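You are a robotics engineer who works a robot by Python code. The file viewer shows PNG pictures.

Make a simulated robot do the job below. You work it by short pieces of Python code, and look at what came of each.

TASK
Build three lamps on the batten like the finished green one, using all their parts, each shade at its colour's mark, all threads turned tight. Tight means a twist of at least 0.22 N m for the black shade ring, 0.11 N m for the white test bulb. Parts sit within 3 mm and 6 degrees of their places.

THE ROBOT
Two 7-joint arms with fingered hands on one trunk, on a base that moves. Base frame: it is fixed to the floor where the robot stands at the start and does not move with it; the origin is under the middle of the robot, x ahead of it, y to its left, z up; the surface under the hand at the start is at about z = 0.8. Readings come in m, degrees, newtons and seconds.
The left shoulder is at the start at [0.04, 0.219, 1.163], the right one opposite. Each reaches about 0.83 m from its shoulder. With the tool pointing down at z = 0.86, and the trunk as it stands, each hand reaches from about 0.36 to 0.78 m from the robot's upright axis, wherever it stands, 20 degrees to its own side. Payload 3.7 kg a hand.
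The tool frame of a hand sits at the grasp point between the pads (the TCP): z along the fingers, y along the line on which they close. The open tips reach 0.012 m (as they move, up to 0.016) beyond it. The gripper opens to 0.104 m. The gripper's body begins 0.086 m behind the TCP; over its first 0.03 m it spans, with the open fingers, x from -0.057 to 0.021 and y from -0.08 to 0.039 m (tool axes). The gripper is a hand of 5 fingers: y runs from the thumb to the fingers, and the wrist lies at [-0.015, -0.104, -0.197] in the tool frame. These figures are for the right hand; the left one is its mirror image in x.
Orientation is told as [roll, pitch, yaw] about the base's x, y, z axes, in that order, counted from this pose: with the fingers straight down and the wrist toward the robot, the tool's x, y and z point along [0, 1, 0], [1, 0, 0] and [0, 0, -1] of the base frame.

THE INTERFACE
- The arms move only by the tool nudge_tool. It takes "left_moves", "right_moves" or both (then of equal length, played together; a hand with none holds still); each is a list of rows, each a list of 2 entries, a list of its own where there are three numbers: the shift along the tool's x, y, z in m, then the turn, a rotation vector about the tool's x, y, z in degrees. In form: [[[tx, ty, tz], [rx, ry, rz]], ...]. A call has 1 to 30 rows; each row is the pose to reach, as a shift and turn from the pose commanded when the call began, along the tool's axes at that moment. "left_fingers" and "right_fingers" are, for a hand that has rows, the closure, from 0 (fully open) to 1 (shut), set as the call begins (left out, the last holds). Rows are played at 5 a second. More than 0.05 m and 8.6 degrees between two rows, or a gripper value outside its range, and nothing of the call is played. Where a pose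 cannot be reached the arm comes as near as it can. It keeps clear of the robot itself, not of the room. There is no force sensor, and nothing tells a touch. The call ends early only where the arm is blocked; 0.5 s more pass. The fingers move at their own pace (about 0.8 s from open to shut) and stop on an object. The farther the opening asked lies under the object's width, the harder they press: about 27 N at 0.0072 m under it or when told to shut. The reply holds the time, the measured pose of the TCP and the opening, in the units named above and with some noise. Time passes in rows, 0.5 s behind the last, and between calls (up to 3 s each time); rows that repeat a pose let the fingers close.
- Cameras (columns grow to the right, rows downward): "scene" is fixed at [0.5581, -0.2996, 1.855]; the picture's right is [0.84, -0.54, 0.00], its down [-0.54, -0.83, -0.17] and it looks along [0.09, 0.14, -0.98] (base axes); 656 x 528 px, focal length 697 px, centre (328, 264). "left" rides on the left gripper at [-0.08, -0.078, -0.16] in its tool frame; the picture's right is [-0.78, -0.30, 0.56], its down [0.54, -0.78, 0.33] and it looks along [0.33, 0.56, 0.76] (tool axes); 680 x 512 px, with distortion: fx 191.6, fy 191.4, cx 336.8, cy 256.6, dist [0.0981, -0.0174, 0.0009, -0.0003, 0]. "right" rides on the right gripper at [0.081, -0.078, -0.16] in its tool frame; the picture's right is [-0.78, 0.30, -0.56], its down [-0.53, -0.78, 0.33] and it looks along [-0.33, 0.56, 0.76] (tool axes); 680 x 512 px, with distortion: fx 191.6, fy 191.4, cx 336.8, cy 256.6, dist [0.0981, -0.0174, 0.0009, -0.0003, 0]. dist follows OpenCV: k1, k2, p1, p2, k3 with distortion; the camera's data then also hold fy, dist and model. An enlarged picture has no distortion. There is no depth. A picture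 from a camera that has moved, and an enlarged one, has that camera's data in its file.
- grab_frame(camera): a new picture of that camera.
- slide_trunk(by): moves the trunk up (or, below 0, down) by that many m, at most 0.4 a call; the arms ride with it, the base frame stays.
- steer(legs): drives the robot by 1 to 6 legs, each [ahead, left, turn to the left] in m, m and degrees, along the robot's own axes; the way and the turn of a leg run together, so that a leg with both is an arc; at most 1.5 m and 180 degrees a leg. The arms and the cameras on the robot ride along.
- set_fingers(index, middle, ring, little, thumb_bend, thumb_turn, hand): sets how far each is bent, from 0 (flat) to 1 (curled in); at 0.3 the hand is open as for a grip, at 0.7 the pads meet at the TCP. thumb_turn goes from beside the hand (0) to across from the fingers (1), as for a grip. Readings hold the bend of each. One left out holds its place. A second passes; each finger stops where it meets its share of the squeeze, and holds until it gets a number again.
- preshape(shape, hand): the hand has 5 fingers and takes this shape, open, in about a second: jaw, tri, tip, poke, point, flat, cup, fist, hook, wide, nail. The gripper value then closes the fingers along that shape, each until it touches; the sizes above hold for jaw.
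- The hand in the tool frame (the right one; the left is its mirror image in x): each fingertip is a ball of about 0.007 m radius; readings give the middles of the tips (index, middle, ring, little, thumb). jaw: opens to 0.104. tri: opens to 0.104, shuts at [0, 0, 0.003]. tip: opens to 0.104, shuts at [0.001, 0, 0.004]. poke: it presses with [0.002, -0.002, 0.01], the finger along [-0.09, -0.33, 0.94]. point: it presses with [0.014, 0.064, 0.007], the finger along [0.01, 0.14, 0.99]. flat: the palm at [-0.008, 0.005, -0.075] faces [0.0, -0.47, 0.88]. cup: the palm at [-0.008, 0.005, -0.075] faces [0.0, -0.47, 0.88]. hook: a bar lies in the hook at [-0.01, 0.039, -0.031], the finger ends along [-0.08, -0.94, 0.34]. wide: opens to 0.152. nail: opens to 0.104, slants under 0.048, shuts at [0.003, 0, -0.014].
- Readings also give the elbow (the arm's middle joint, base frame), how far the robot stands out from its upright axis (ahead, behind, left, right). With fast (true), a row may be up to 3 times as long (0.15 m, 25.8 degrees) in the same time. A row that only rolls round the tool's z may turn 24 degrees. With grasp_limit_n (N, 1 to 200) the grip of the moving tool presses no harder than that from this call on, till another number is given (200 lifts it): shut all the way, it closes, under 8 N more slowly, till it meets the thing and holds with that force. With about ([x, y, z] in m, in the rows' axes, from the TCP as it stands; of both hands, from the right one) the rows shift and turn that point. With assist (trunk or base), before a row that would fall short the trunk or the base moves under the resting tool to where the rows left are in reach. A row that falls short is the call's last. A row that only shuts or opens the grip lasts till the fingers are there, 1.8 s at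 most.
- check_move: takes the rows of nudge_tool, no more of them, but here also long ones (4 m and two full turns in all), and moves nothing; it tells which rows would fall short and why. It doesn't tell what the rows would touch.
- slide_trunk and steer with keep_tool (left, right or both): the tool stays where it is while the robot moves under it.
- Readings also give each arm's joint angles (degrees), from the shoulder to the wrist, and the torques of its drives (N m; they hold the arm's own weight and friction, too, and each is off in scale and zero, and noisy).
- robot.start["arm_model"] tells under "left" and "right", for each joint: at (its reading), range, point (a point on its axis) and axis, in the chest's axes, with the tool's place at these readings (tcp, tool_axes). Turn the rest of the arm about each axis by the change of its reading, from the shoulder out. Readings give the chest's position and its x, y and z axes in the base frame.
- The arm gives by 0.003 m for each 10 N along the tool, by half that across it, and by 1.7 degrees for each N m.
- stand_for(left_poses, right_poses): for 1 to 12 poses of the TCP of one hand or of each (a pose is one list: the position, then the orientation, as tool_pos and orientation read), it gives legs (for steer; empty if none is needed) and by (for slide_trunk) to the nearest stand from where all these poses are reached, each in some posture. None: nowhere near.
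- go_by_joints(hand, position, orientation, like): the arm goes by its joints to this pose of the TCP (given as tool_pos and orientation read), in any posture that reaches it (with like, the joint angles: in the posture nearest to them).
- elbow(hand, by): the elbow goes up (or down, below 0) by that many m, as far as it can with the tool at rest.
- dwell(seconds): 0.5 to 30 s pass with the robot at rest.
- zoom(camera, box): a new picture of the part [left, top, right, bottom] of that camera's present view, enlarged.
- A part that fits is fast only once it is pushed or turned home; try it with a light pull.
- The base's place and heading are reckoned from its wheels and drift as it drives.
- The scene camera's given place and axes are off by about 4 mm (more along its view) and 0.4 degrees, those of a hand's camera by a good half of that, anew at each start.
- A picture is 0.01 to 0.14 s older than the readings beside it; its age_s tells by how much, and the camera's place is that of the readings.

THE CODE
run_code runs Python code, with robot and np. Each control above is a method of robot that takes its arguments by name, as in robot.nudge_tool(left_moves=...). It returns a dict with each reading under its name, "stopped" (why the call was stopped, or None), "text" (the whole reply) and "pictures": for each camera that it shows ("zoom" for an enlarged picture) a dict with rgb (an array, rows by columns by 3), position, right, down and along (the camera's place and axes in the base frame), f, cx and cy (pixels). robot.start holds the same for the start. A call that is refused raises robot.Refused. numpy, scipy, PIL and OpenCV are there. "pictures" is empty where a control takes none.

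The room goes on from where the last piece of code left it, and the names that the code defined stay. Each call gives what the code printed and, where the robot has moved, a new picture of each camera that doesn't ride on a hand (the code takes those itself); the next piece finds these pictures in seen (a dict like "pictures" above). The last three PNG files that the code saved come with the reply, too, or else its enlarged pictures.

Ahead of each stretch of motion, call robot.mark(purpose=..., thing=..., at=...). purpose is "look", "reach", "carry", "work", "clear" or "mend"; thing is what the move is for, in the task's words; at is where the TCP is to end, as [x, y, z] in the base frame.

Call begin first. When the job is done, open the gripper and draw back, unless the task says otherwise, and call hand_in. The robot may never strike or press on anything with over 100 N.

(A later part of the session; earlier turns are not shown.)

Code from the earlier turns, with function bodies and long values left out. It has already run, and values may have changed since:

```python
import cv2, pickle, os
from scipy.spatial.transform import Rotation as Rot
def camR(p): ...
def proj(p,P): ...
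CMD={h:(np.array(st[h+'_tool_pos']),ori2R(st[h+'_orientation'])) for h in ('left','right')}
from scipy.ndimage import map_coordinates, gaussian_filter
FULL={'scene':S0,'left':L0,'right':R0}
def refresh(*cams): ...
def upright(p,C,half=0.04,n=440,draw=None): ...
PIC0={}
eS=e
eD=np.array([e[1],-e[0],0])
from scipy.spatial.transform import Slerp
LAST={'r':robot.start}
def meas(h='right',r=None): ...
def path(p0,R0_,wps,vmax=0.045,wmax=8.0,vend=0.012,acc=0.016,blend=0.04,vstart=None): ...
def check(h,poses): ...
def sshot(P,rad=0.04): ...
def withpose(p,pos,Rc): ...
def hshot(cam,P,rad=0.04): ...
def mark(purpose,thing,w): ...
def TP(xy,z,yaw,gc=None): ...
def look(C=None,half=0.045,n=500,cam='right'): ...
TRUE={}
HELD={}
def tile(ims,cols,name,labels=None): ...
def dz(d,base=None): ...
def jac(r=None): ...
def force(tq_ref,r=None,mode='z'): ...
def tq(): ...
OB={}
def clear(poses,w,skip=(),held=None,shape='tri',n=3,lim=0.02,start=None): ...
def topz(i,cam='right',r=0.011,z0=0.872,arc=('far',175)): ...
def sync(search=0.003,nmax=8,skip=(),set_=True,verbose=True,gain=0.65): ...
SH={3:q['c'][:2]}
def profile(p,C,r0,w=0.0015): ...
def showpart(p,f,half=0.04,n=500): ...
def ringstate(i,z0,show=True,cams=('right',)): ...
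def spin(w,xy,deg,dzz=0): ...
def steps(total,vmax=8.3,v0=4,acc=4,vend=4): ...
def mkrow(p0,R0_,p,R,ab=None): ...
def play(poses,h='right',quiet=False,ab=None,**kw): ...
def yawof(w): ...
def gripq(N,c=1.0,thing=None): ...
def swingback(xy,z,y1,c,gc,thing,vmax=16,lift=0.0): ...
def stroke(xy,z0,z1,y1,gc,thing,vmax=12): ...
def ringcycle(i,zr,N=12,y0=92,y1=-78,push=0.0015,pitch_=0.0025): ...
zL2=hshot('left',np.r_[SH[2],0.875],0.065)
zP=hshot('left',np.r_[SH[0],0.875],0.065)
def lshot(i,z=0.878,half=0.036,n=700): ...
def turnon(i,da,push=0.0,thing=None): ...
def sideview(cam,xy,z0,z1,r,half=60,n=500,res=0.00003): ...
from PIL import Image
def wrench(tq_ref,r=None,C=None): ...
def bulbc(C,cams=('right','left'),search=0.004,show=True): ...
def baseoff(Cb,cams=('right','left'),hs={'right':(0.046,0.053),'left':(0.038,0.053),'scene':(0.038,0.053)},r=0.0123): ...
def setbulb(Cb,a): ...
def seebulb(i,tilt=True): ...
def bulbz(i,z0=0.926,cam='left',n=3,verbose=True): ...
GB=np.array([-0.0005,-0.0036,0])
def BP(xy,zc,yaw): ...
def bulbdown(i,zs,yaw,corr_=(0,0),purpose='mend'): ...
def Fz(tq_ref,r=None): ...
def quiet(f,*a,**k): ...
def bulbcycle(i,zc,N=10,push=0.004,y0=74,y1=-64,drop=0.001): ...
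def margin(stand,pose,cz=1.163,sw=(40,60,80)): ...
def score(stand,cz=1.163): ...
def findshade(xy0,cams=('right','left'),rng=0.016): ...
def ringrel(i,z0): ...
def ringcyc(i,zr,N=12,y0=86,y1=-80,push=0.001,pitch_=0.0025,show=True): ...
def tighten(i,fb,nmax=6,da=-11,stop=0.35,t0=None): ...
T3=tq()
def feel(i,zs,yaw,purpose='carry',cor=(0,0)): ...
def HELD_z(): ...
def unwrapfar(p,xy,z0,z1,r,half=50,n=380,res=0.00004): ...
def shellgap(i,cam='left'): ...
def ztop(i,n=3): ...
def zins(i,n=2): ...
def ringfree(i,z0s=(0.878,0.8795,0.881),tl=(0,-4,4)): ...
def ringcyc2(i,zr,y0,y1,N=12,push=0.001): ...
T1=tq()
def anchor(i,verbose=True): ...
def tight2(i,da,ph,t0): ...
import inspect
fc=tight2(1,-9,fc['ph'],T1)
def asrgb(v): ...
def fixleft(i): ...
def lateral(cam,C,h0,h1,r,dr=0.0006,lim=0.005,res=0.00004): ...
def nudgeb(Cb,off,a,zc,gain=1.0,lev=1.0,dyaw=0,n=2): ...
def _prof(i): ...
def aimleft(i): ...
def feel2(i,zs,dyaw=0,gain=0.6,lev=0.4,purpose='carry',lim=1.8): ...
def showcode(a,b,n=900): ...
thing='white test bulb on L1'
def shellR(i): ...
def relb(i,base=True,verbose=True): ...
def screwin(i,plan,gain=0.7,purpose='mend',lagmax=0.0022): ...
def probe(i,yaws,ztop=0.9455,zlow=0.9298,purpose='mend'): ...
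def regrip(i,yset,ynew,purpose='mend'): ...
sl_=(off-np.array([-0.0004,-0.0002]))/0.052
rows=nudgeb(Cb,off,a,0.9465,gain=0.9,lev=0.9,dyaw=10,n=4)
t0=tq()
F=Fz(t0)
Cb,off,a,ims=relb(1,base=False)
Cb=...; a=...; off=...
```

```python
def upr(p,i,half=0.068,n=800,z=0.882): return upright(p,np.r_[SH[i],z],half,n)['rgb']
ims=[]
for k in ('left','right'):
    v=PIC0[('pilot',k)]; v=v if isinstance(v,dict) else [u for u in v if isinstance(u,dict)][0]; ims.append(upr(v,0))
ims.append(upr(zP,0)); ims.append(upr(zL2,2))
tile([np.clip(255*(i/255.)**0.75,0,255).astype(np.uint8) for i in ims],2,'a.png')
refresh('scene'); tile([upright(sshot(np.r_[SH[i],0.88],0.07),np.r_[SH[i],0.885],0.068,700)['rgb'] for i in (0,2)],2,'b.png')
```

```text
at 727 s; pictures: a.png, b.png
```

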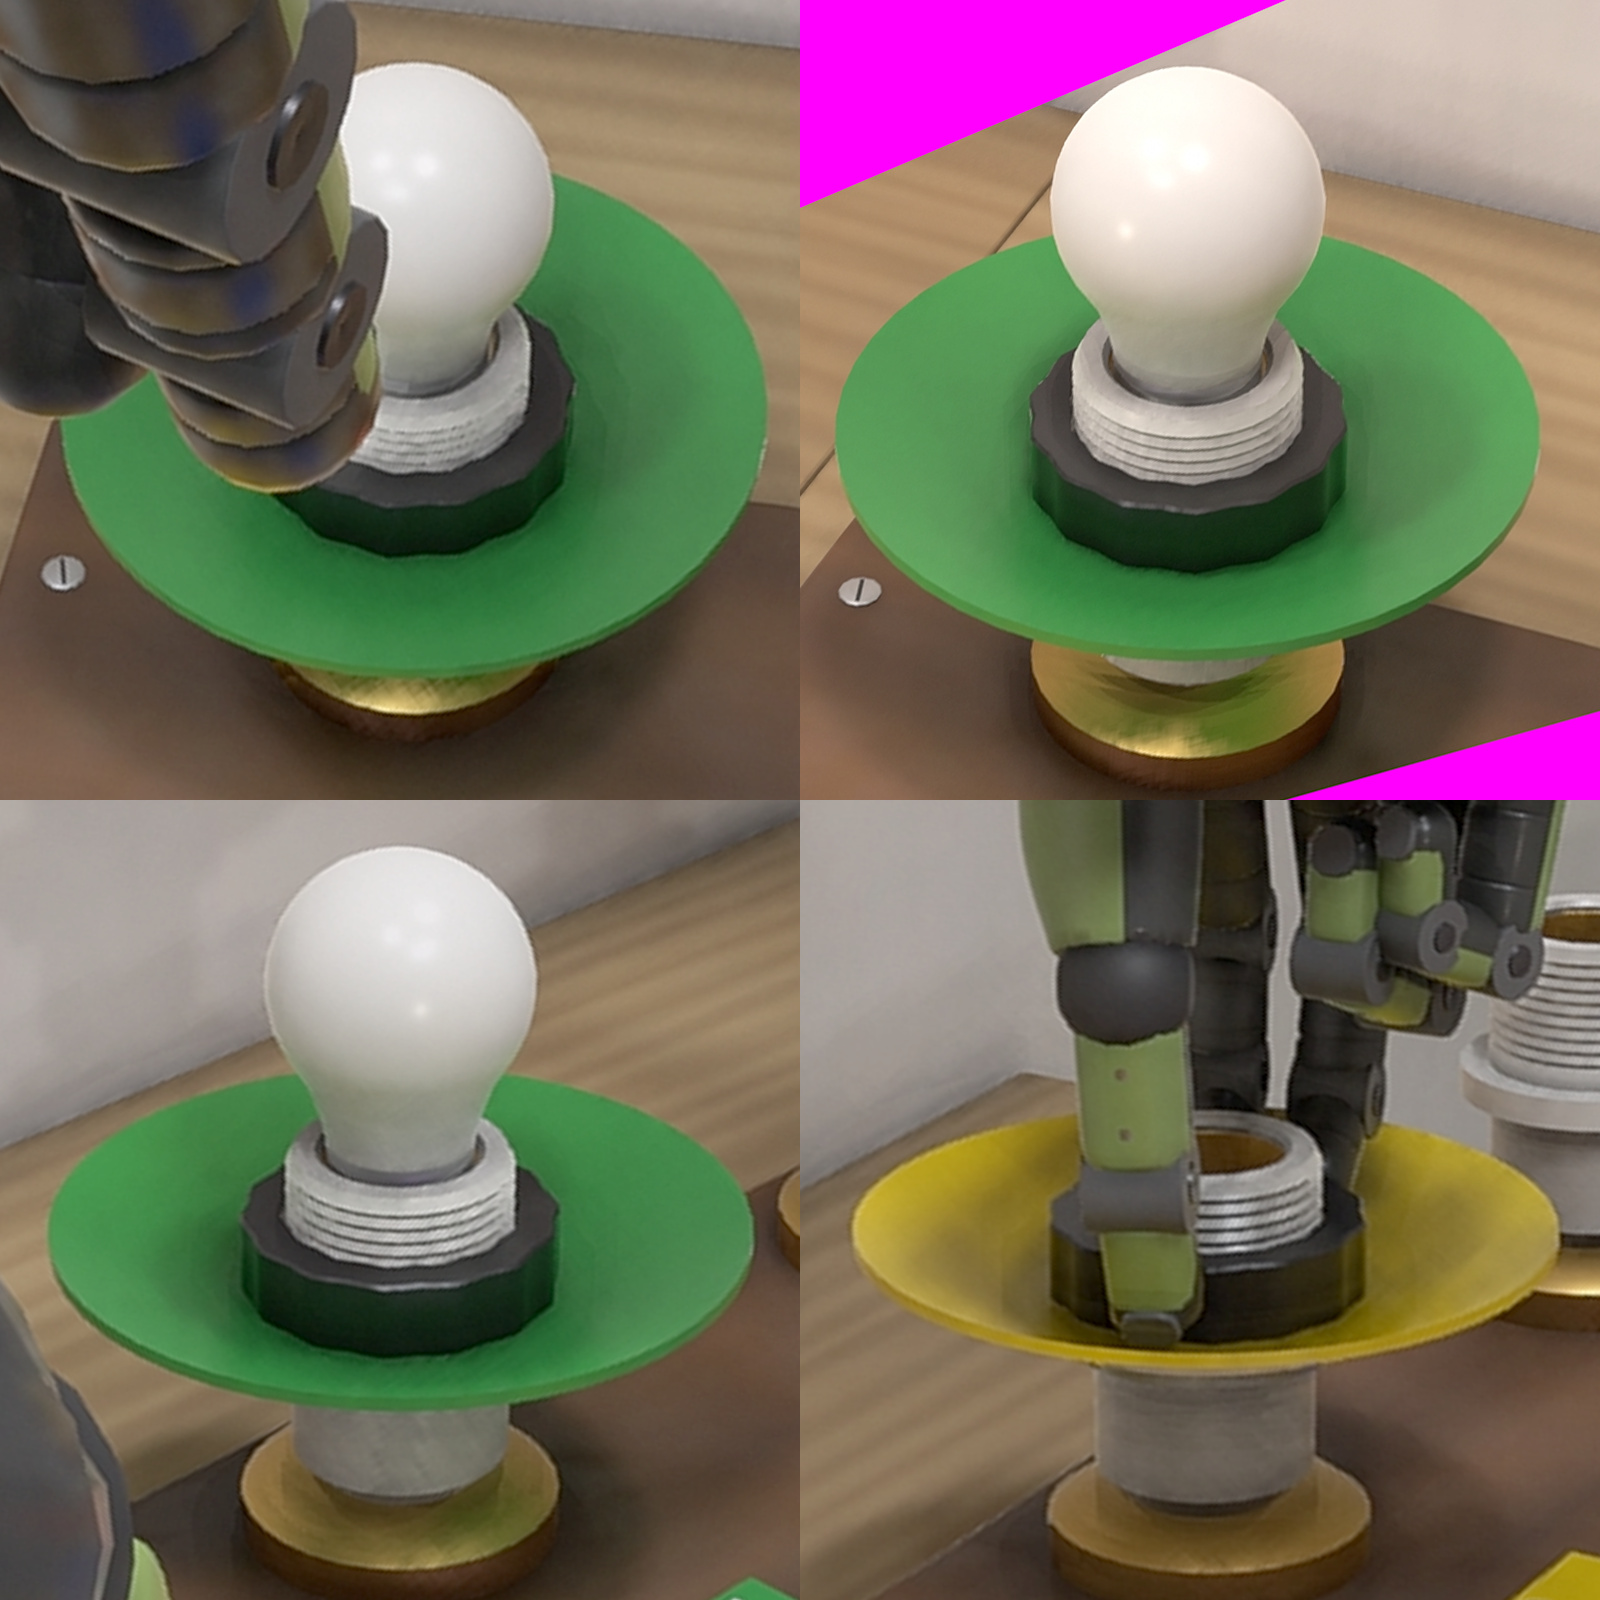

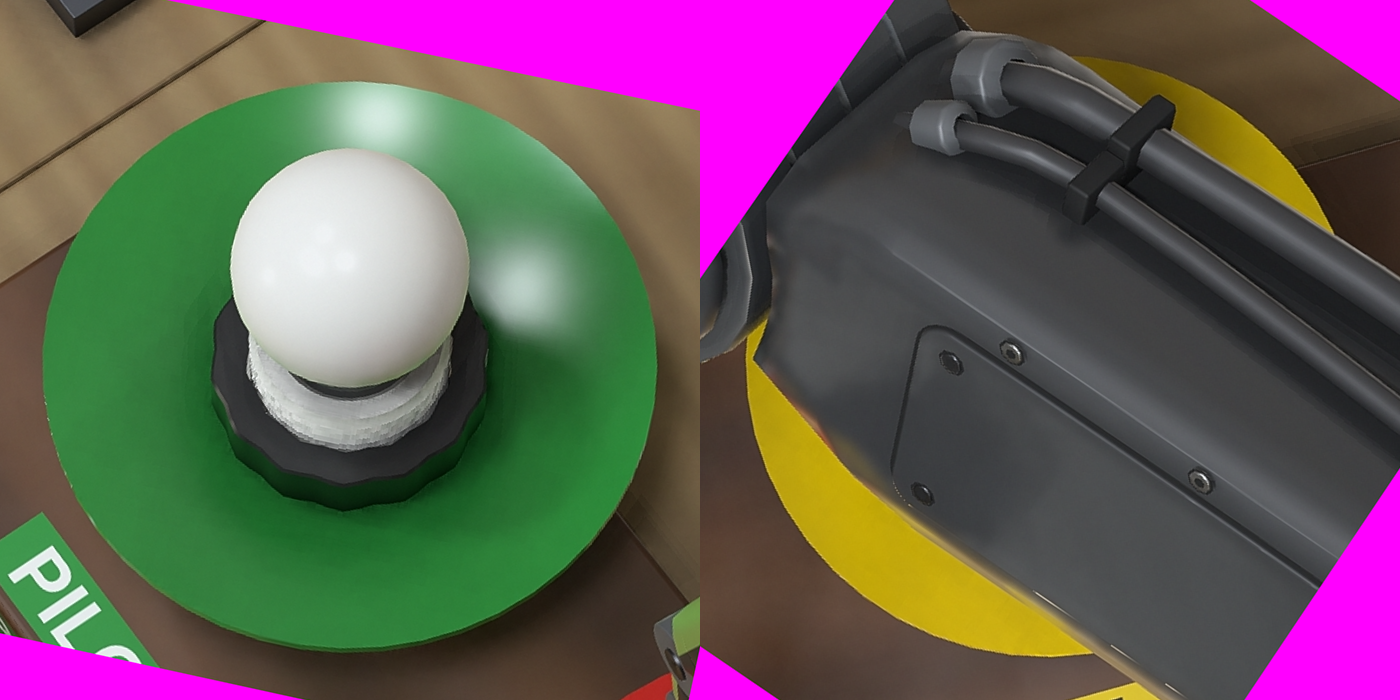

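```python
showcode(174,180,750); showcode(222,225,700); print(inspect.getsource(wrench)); J=jac(LAST['r']); p,R=meas(); print('j7 column: v',R.T@J[:3,6],'w',R.T@J[3:,6]); print(T1,T3)
```

```text
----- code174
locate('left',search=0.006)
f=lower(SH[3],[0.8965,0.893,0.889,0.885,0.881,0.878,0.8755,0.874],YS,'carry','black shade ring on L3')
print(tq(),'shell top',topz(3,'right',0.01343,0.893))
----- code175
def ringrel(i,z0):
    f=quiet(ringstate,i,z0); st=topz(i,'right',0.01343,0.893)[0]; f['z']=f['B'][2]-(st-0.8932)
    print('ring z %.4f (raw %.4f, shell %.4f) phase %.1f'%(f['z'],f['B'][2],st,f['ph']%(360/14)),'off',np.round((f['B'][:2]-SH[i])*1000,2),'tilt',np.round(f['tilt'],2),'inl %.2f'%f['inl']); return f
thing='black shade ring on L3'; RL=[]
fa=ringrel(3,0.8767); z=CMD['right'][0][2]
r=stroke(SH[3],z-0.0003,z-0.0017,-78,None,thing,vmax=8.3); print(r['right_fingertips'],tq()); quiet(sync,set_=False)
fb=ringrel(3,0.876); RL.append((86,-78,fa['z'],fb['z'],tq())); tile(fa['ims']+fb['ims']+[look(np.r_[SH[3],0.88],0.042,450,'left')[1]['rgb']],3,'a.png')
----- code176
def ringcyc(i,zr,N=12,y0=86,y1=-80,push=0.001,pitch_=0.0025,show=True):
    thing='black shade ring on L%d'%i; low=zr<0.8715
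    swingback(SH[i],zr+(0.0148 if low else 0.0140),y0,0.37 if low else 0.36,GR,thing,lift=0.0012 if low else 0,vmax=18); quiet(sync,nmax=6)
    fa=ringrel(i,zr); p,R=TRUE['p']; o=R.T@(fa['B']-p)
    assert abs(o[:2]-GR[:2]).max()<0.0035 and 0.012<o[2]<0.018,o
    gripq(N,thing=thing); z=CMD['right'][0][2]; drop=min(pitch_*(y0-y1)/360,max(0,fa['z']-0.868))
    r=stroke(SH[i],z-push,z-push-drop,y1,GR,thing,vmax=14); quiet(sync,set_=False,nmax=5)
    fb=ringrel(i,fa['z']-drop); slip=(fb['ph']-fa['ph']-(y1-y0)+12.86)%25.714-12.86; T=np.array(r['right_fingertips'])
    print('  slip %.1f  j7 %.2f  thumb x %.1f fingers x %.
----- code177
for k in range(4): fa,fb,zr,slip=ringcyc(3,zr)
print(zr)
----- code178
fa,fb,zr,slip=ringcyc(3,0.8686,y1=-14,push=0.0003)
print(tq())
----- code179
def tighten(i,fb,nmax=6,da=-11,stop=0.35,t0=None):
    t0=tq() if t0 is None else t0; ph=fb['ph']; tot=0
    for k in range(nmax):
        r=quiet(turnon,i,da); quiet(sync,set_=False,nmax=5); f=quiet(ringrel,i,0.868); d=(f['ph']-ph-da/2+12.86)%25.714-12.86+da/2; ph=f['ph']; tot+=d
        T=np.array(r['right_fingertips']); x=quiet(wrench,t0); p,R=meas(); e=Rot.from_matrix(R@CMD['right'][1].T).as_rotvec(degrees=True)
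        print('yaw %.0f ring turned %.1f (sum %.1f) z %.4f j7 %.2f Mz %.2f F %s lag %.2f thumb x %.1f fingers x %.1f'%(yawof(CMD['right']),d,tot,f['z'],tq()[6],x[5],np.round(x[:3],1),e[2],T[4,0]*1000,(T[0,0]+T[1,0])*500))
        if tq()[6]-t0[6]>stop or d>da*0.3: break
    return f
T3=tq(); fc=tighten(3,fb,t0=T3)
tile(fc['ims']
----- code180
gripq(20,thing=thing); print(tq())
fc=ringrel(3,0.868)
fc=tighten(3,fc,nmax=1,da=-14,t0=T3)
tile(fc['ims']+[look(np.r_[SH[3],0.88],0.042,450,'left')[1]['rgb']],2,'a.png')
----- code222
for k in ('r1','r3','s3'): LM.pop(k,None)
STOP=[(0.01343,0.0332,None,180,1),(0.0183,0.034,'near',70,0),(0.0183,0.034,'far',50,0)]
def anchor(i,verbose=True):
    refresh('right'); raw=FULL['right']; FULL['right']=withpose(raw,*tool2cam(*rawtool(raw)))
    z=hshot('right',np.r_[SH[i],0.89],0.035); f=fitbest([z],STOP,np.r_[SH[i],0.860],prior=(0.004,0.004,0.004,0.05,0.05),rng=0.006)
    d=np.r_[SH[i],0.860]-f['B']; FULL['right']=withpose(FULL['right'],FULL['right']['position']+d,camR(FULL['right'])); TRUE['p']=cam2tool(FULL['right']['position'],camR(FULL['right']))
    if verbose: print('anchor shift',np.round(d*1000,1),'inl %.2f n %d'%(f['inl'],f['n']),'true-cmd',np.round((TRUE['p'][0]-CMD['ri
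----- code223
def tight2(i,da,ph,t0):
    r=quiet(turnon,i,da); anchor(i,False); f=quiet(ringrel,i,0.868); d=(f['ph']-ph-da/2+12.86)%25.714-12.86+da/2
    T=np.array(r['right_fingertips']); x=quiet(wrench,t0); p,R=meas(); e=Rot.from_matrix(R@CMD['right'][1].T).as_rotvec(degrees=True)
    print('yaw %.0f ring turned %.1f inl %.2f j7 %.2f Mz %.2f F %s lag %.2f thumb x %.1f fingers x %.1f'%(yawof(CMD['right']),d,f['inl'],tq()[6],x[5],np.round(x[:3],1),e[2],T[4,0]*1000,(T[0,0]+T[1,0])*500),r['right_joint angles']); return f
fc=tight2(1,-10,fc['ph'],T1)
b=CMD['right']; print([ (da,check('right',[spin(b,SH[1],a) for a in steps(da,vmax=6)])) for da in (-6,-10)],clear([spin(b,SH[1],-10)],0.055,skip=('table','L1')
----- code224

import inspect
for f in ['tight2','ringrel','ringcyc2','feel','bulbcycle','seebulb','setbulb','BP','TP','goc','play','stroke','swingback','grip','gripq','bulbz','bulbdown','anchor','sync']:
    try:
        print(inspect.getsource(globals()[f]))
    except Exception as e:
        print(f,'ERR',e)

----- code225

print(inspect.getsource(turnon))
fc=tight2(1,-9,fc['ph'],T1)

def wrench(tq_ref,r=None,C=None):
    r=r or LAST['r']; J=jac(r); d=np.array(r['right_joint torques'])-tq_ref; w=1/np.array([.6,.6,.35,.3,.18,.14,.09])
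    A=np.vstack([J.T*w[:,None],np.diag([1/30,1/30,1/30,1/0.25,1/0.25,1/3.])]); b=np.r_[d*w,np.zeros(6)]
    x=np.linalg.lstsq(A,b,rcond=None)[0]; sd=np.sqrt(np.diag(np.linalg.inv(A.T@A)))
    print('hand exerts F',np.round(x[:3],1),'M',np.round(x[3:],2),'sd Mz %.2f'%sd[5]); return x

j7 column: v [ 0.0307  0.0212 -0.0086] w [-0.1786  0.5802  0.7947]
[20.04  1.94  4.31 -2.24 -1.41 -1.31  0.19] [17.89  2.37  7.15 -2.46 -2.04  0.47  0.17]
at 727 s; pictures: none, as the robot has not moved
```

```python
print('under load',fc['ph']%25.714,fc['z'])
Cb,off,a,ims=relb(1,base=False); fr_,z_=shellR(1); d=np.r_[SH[1],0.860]-fr_['B']; FULL['right']=withpose(FULL['right'],FULL['right']['position']+d,camR(FULL['right']))
f=ringstate(1,0.868); f0=ringstate(0,0.868); print(topz(0,'right',0.01343,0.893))
refresh('scene'); g0=ringstate(0,0.868,cams=('scene',)); g3=ringstate(3,0.868,cams=('scene',))
tile(f['ims']+f0['ims']+g0['ims']+g3['ims'],4,'a.png')
```

```text
under load 17.47681281076529 0.8675635107061662
z 0.9298 centre off [ 0.01 -0.26] tip off [ 0.23 -0.33] tilt [-0.3  0.1]  | C [0.54 0.1 ] B [] along 1.72 vs -0.20 inl 1.00 0.88
ring z 0.8692 phase 20.5 off [0.02 0.05] tilt [-0.08 -0.06] inl 0.95 n 103
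ring z 0.8687 phase 16.9 off [-0.02  0.02] tilt [ 0.05 -0.12] inl 0.94 n 142
Traceback (most recent call last):
  File "code274", line 4, in <module>
    f=ringstate(1,0.868); f0=ringstate(0,0.868); print(topz(0,'right',0.01343,0.893))
                                                       ~~~~^^^^^^^^^^^^^^^^^^^^^^^^^
  File "code71", line 3, in topz
    z=hshot(cam,np.r_[ST[i],z0],0.03); return zfit(z,ST[i],r,z0,arc,0.004 if cam=='right' else 0.008)[:2]
                      ~~^^^
KeyError: 0
at 727 s; pictures: 3655_zoom.png, 3656_zoom.png, 3657_zoom.png
```

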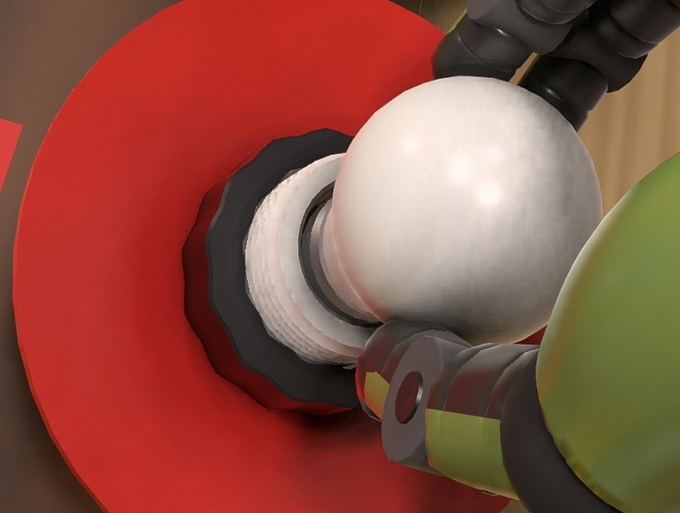

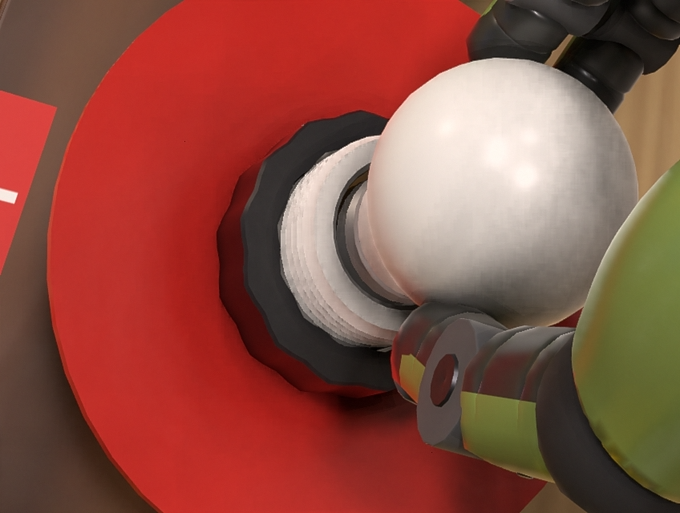

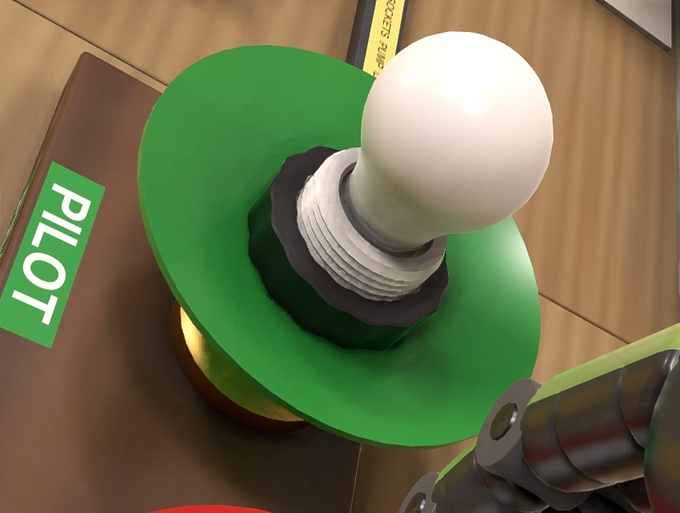

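```python
def setleft(i):
    for k in range(2):
        rv,f,z=aimleft(i); g=FULL['left']; FULL['left']=withpose(g,g['position'],(Rot.from_rotvec(rv).as_matrix()@camR(g).T).T)
refresh('scene')
try: setleft(3)
except Exception as e: print('left',e)
C3=bulbc(np.r_[SH[3]+[0.003,0],0.924],cams=('scene','left'),search=0.006); print((C3[:2]-SH[3])*1000)
tile([look(np.r_[SH[3],0.9],0.06,600,'left')[1]['rgb'],upright(sshot(np.r_[SH[3],0.9],0.06),np.r_[SH[3],0.9],0.06,600)['rgb']],2,'a.png')
```

```text
left: sideways 0.50 up 0.56 cc 0.97
left: sideways -0.06 up 0.00 cc 0.97
scene rms 0.00005 n 46; left rms 0.00007 n 39; centre [ 0.8187 -0.3435  0.9237] gap mm [np.float64(0.0), np.float64(0.0)]
[ 0.7411 -0.4235]
at 727 s; pictures: a.png
```

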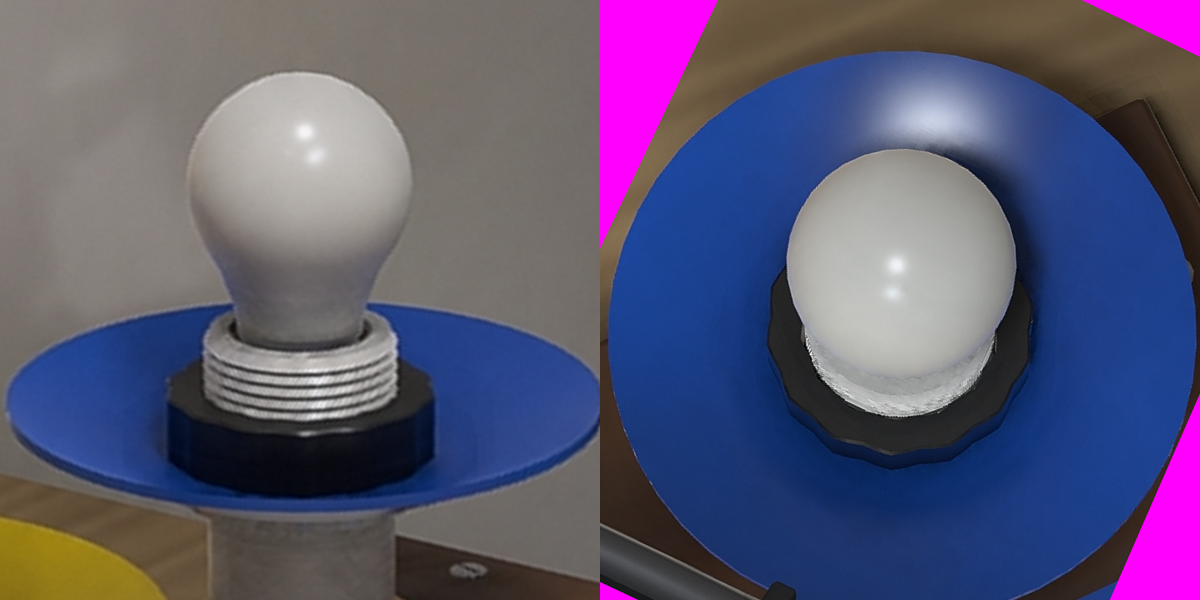

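```python
quiet(setleft,1); Cb,off,a,ims=relb(1,base=False)
rows=nudgeb(Cb,off,a,0.9236,gain=0.6,lev=0,n=2); w0=rows[-1]
OB['bulbL1']=[('s',np.r_[SH[1],0.9242],0.0245)]; OB['bulbL2']=[('s',np.r_[SH[2],0.9242],0.0245)]; OB['bulbL3']=[('s',np.r_[SH[3],0.9242],0.0245)]
Y3=86; g=TP(SH[3]+[0.0004,-0.0002],0.9262,Y3,gc=GB); hov=dz(0.012,g)
wps=[TP(SH[1],0.955,72,gc=GB),TP(SH[1]-0.025*eD[:2]-0.03*eS[:2],0.978,66,gc=GB),TP(SH[3]-0.02*eD[:2]+0.04*eS[:2],0.978,72,gc=GB),TP(SH[3],0.96,80,gc=GB),hov]
pl=[w0,w0]+path(*w0,wps,vstart=0.008,vend=0.008,blend=0.025); print(len(pl),check('right',pl),clear(pl[2:],0.066,skip=('table',),lim=0.03))
```

```text
z 0.9298 centre off [-0.01 -0.25] tip off [ 0.22 -0.32] tilt [-0.3  0.1]  | C [0.55 0.09] B [] along 1.72 vs -0.20 inl 1.00 0.94
14 every row is in reach {'bulbL3': 5, 'bulbL1': 5, 'bulbL2': 18, 'shelf': 23, 'L1': 30}
at 727 s; pictures: scene, 3675_zoom.png, 3676_zoom.png, 3677_zoom.png
```

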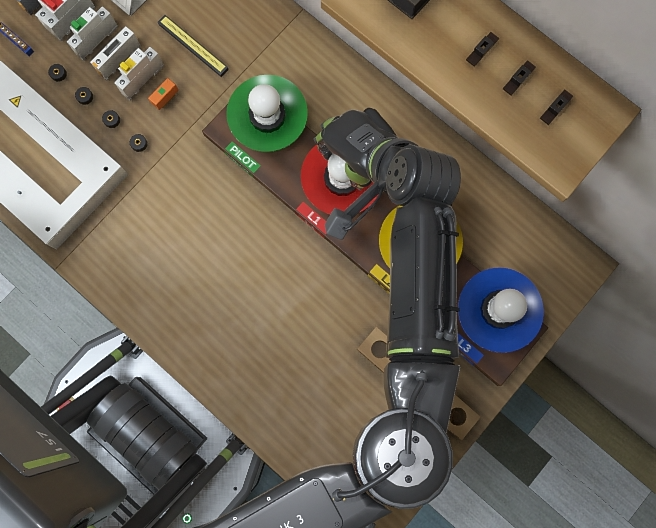

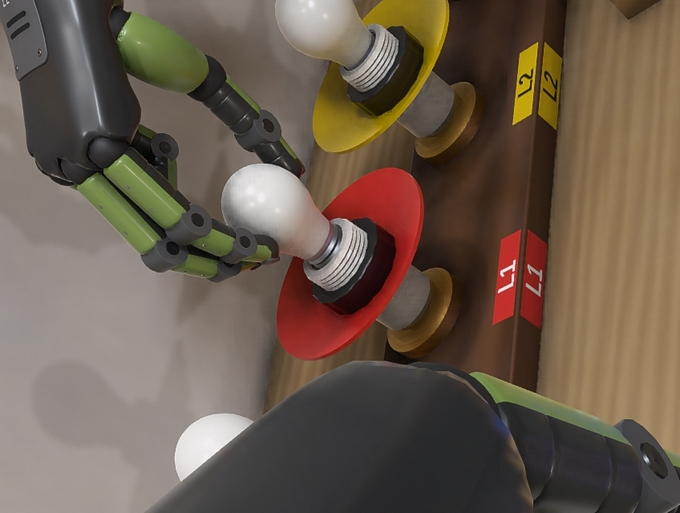

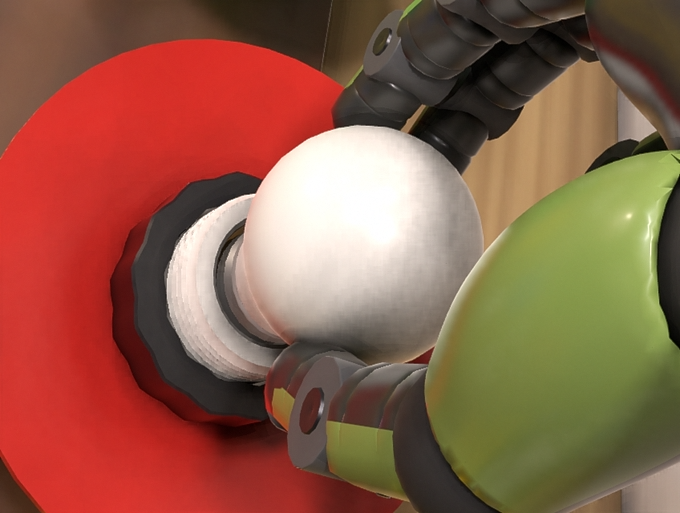

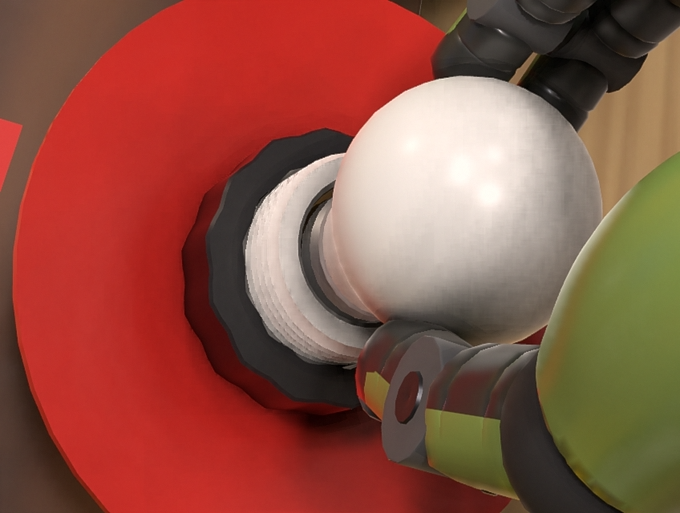

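```python
mark('carry','white test bulb on L1',w0); play(rows,quiet=True)
mark('reach','white test bulb on L3',g); r=play(pl,fingers=0.36)
sync(); quiet(setleft,3); HELD.update(C=np.array([GB[0],GB[1],0.014]),a=np.array([0,0,-1.]))
Cb,off,a,ims=relb(3,base=False); fr_,z_=shellR(3); p,R=TRUE['p']; print('hand off axis',np.round(((p+R@GB)[:2]-fr_['B'][:2])*1000,1))
tile([look(Cb-[0,0,0.02],0.045,600)[1]['rgb'],look(Cb-[0,0,0.01],0.055,600,'left')[1]['rgb']],2,'a.png')
```

```text
t=731.7 right pos [ 0.8166 -0.3416  0.9391] ori [ -0.2  -0.2 101.7] err mm [-0.5 -1.7  0.9] deg [ 0.24 -0.15 -0.29] open 0.0687 q [87.0, 39.0, -89.7, 32.8, 127.2, -88.6, -93.3] chest z 1.1649 
locate right lab3:0.1 screwR:0.2 lab2:0.2 lab1:0.0 pbulb:0.1 labP:0.2 shift [-0.1 -0.6 -1.9] [0.04 0.02 0.07] sd 0.34
true [ 0.8168 -0.3411  0.9376] [  0.03  -0.06 101.93] minus cmd mm [-0.27 -1.27 -0.59] deg [ 0.06  0.05 -0.06]
z 0.9241 centre off [0.12 0.41] tip off [0.12 0.41] tilt [0. 0.]  | C [-0.23 -0.12] B [] along 1.43 vs 0.41 inl 0.96 0.85
hand off axis [0.8 1.1]
at 732 s; pictures: scene, a.png
```

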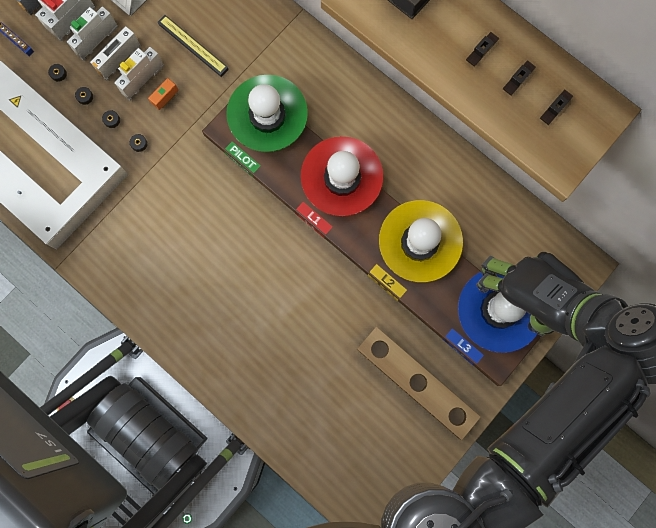

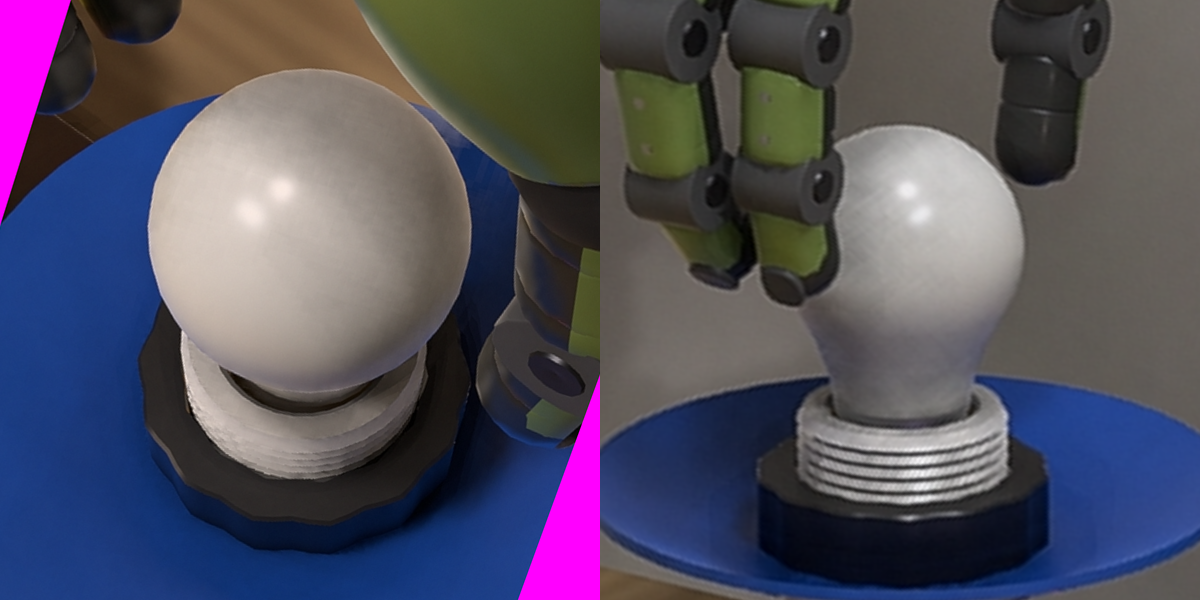

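```python
thing='white test bulb on L3'; b=CMD['right']; w=(b[0]+[-0.0004,-0.0005,-0.0108],b[1]); mark('reach',thing,w)
play([((b[0]+w[0])/2,b[1]),w],fingers=0.42,quiet=True); gripq(10,thing=thing); print(LAST['r']['right_fingertips'])
HELD['C']=np.array([GB[0],GB[1],0.002]); Cb,off,a,ims=relb(3,base=False); p,R=TRUE['p']; print('in tool',np.round(R.T@(Cb-p)*1000,1))
t0=tq(); b=CMD['right']; mark('work',thing,dz(0.005,b)); play([dz(0.002,b),dz(0.005,b)],quiet=True); print(force(t0)); Cb,off,a,ims=relb(3,base=False)
if Cb[2]>0.927:
    b=CMD['right']; rows=[dz(d_,b) for d_ in (0.006,0.016,0.026,0.031)]; mark('mend',thing,rows[-1]); play(rows,quiet=True)
    Cb,off,a,ims=relb(3); setbulb(Cb,a); tile(ims,1,'b.png')
tile([look(Cb-[0,0,0.04],0.04,600)[1]['rgb'],look(Cb-[0,0,0.04],0.045,600,'left')[1]['rgb']],2,'a.png')
```

```text
[[0.0093, 0.0263, 0.004], [-0.0089, 0.0259, 0.0042], [-0.0254, -0.0073, -0.0569], [-0.0364, -0.0081, -0.0634], [-0.0003, -0.0279, 0.0032]]
z 0.9242 centre off [-0.02  0.54] tip off [0.01 0.62] tilt [-0.  -0.1]  | C [-0.36 -0.32] B [] along 0.65 vs 0.43 inl 0.96 0.93
in tool [-0.7 -2.3  1.8]
Fz -0.6 | F(robot axes) [-0.2 -0.2 -0.4]
z 0.9288 centre off [-0.32  0.91] tip off [-0.29  1.03] tilt [-0.  -0.1]  | C [-0.41 -0.78] B [] along 1.01 vs 0.56 inl 0.96 0.95
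z 0.9602 centre off [-0.31  0.2 ] tip off [-0.9  -0.74] tilt [0.7 1.1] seen | C [ 0.06 -0.37] B [ 0.98 -0.32] along 0.03 vs -0.01 inl 0.97 0.96
centre in tool mm [ 1.15 -2.15  3.68] axis in tool [-1.    0.98]
at 736 s; pictures: scene, b.png, a.png
```

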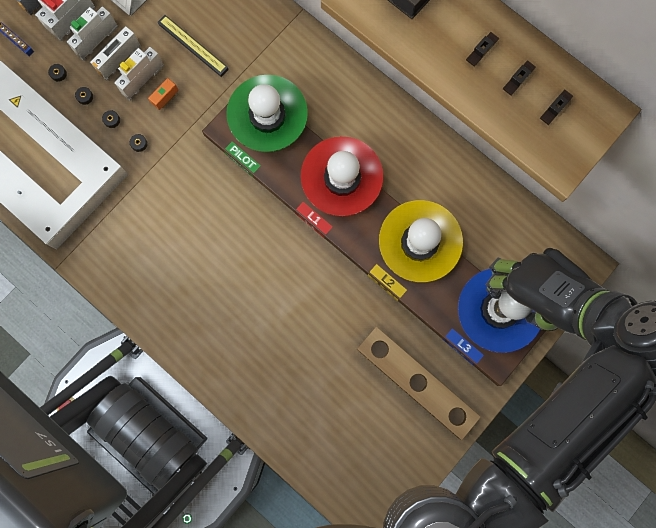

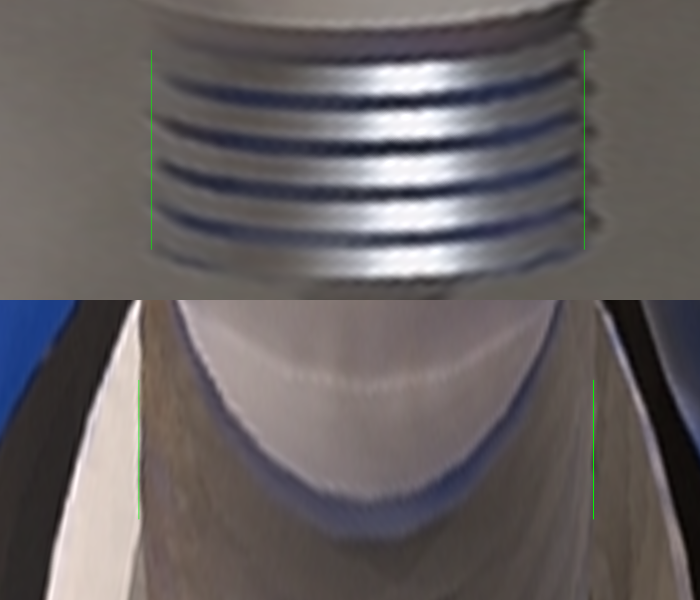

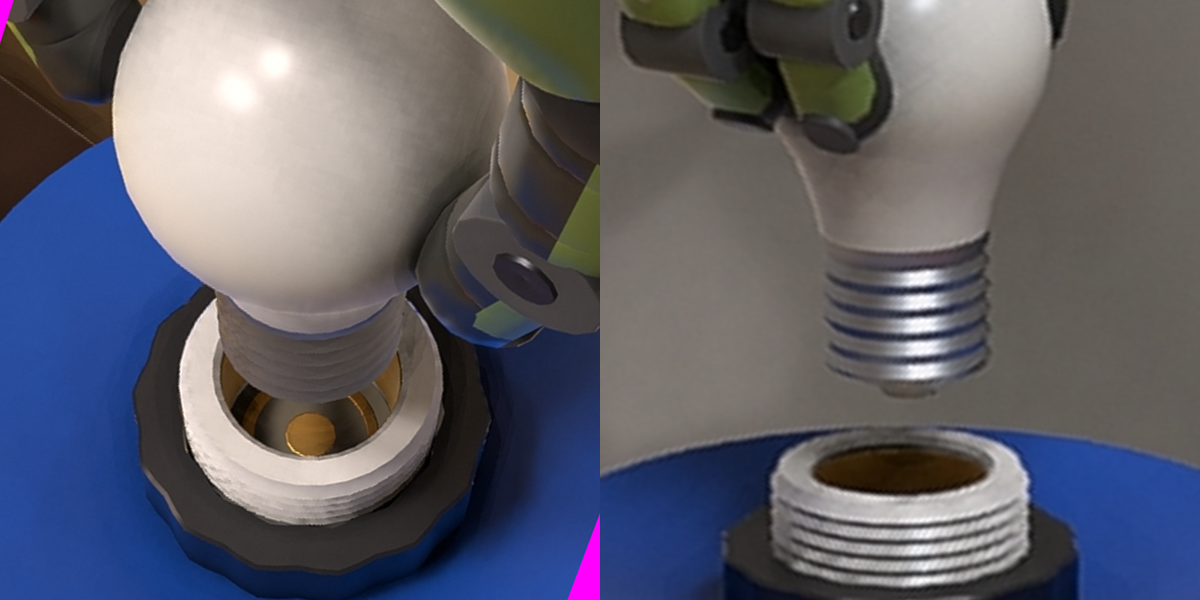

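```python
rows=nudgeb(Cb,off,a,0.957,lev=1.0); mark('mend',thing,BP(SH[3],0.926,Y3)); play(rows,quiet=True)
Cb,off,a,ims=relb(3); setbulb(Cb,a)
Cb,off,a,F=feel2(3,[0.953,0.949,0.9455,0.942,0.939,0.936,0.933,0.930,0.927],gain=0.5,lev=0.0,purpose='mend')
```

```text
z 0.9572 centre off [0.05 0.66] tip off [-0.35  0.28] tilt [0.5 0.4] seen | C [-0.52 -0.34] B [-0.06 -0.44] along 0.66 vs 0.57 inl 0.97 0.96
centre in tool mm [-0.95 -2.72  3.19] axis in tool [-1.18  1.15]
asked 0.9530 Fz 0.5 z 0.9535 centre off [-0.19  0.56] tip off [-0.45  0.15] tilt [0.3 0.5] seen | C [-0.3  -0.48] B [ 0.1  -0.45] along 0.35 vs 0.34 inl 0.97 0.96
asked 0.9490 Fz 0.6 z 0.9493 centre off [-0.14 -0.  ] tip off [-0.34 -0.53] tilt [0.2 0.6] seen | C [ 0.06 -0.12] B [0.5  0.01] along -0.30 vs -0.08 inl 0.97 0.99
asked 0.9455 Fz 0.6 z 0.9454 centre off [-0.14  0.17] tip off [-0.19  0.03] tilt [0.1 0.2] seen | C [-0.05 -0.22] B [ 0.06 -0.18] along -0.05 vs 0.06 inl 0.97 0.95
asked 0.9420 Fz 0.4 z 0.9430 centre off [0.06 0.54] tip off [1.06 0.58] tilt [-1.1 -0.1] seen | C [-0.43 -0.25] B [-0.98  0.51] along 0.60 vs 0.48 inl 0.97 0.94
asked 0.9390 Fz -0.0 z 0.9393 centre off [-0.47  0.57] tip off [-4.91  5.27] tilt [ 5.1 -5.4] seen | C [-0.14 -0.71] B [-0.66 -6.64] along 0.16 vs 0.21 inl 0.97 0.94
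asked 0.9360 Fz 0.3 z 0.9368 centre off [ 0.47 -0.65] tip off [ 1.6 -0.4] tilt [-1.3 -0.3] seen | C [0.27 0.77] B [-0.42  1.48] along 0.22 vs -0.27 inl 0.97 0.77
asked 0.9330 Fz 0.5 z 0.9337 centre off [0.52 0.41] tip off [ 0.17 -0.11] tilt [0.4 0.6]  | C [-0.66  0.2 ] B [-0.9] along 0.57 vs 0.63 inl 0.97 0.99
asked 0.9300 Fz 0.5 z 0.9309 centre off [-0.21 -0.39] tip off [-0.45 -0.77] tilt [0.3 0.4]  | C [0.49 0.05] B [] along -0.11 vs -0.44 inl 0.97 0.92
asked 0.9270 Fz 0.2 z 0.9267 centre off [ 0.46 -0.83] tip off [ 0.12 -1.33] tilt [0.4 0.6]  | C [0.38 0.86] B [] along -0.12 vs -0.43 inl 0.97 0.94
at 744 s; pictures: scene, a.png
```

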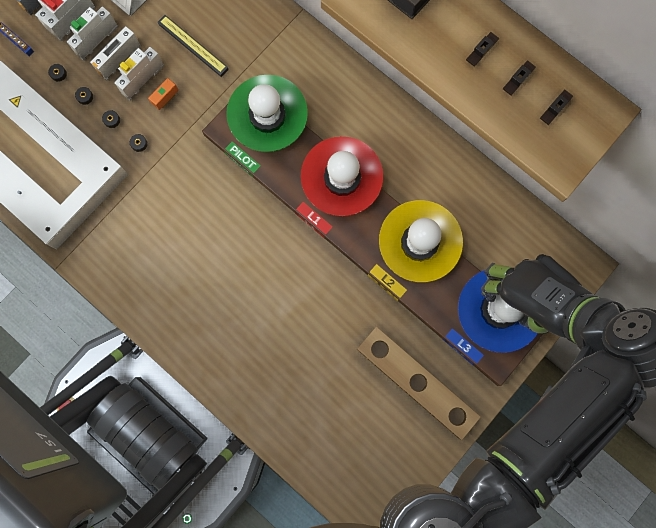

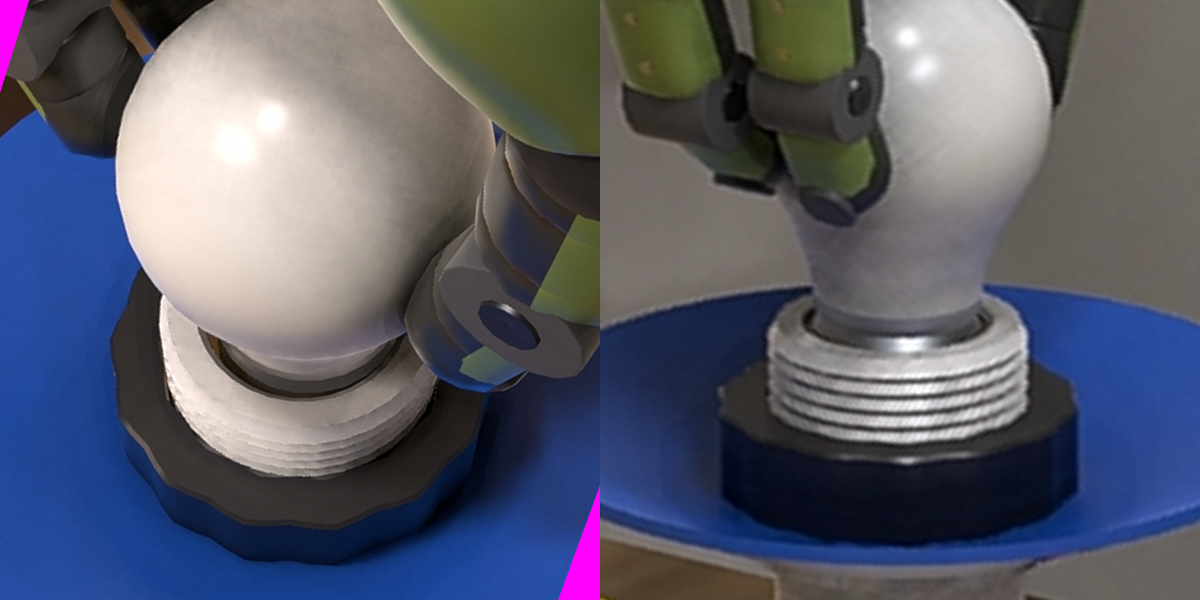

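```python
def strip(p,xy,r,z0,z1,half=30,res=0.00002,side='near'):
    o=p['position']; v=o[:2]-xy; a0=np.arctan2(v[1],v[0])+(np.pi if side=='far' else 0)
    an=a0+np.radians(np.linspace(-half,half,80)); zz=np.arange(z0,z1,res); A,Zz=np.meshgrid(an,zz)
    P=np.stack([xy[0]+r*np.cos(A),xy[1]+r*np.sin(A),Zz],-1).reshape(-1,3); uv=proj(p,P).reshape(A.shape+(2,)).astype(np.float32)
    I=cv2.remap(p['rgb'],uv[...,0],uv[...,1],cv2.INTER_CUBIC).astype(np.float32); return zz,I
def edgez(p,xy,r,z,w=0.002,half=30,side='near'):
    zz,I=strip(p,xy,r,z-w,z+w,half,side=side); pr=gaussian_filter(I.mean(1),(6,0)); g=np.linalg.norm(np.gradient(pr,axis=0),axis=1); g[:10]=0; g[-10:]=0; return zz[g.argmax()]
def panel(p,xy):
    cols=[]
    for r,z in ((0.028,0.828),(0.019,0.836),(0.0602,0.8795),(0.0264,0.882),(0.0195,0.888),(0.01343,0.8935)):
        zz,I=strip(p,xy,r,z-0.005,z+0.005,half=25); I=np.clip(255*(np.clip(I,0,255)/255.)**0.7,0,255).astype(np.uint8)[::-1][:499].copy()
        for k in range(0,499,50): cv2.line(I,(0,k),(10 if k!=250 else 25,k),(255,0,255),1)
        cols.append(I)
    return np.hstack(cols)
quiet(setleft,2)
pics={'pilot left':(zP,SH[0]),'L2 left then':(zL2,SH[2]),'L1 left':(hshot('left',np.r_[SH[1],0.87],0.07),SH[1]),'L2 left':(hshot('left',np.r_[SH[2],0.87],0.07),SH[2])}
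out=[]
for k,(p_,xy) in pics.items():
    e=[edgez(p_,xy,0.028,0.828),edgez(p_,xy,0.0602,0.8785,0.0012),edgez(p_,xy,0.0264,0.882,0.0015,half=26),edgez(p_,xy,0.01343,0.8935,0.0015)]
    print(k,np.round(np.array(e)*1000,2),'above rose',np.round((np.array(e[1:])-e[0])*1000,2),'ring under shell top %.2f'%((e[3]-e[2])*1000)); out.append(panel(p_,xy))
Image.fromarray(np.vstack([np.hstack(out[:2]),np.hstack(out[2:])])).resize((1920,1200)).save('a.png')
```

```text
pilot left [826.2  878.92 880.7  894.64] above rose [52.72 54.5  68.44] ring under shell top 13.94
L2 left then [826.64 878.74 882.84 892.54] above rose [52.1 56.2 65.9] ring under shell top 9.70
L1 left [827.3  877.58 880.76 893.3 ] above rose [50.28 53.46 66.  ] ring under shell top 12.54
L2 left [827.6  878.3  881.18 893.8 ] above rose [50.7  53.58 66.2 ] ring under shell top 12.62
at 744 s; pictures: a.png
```

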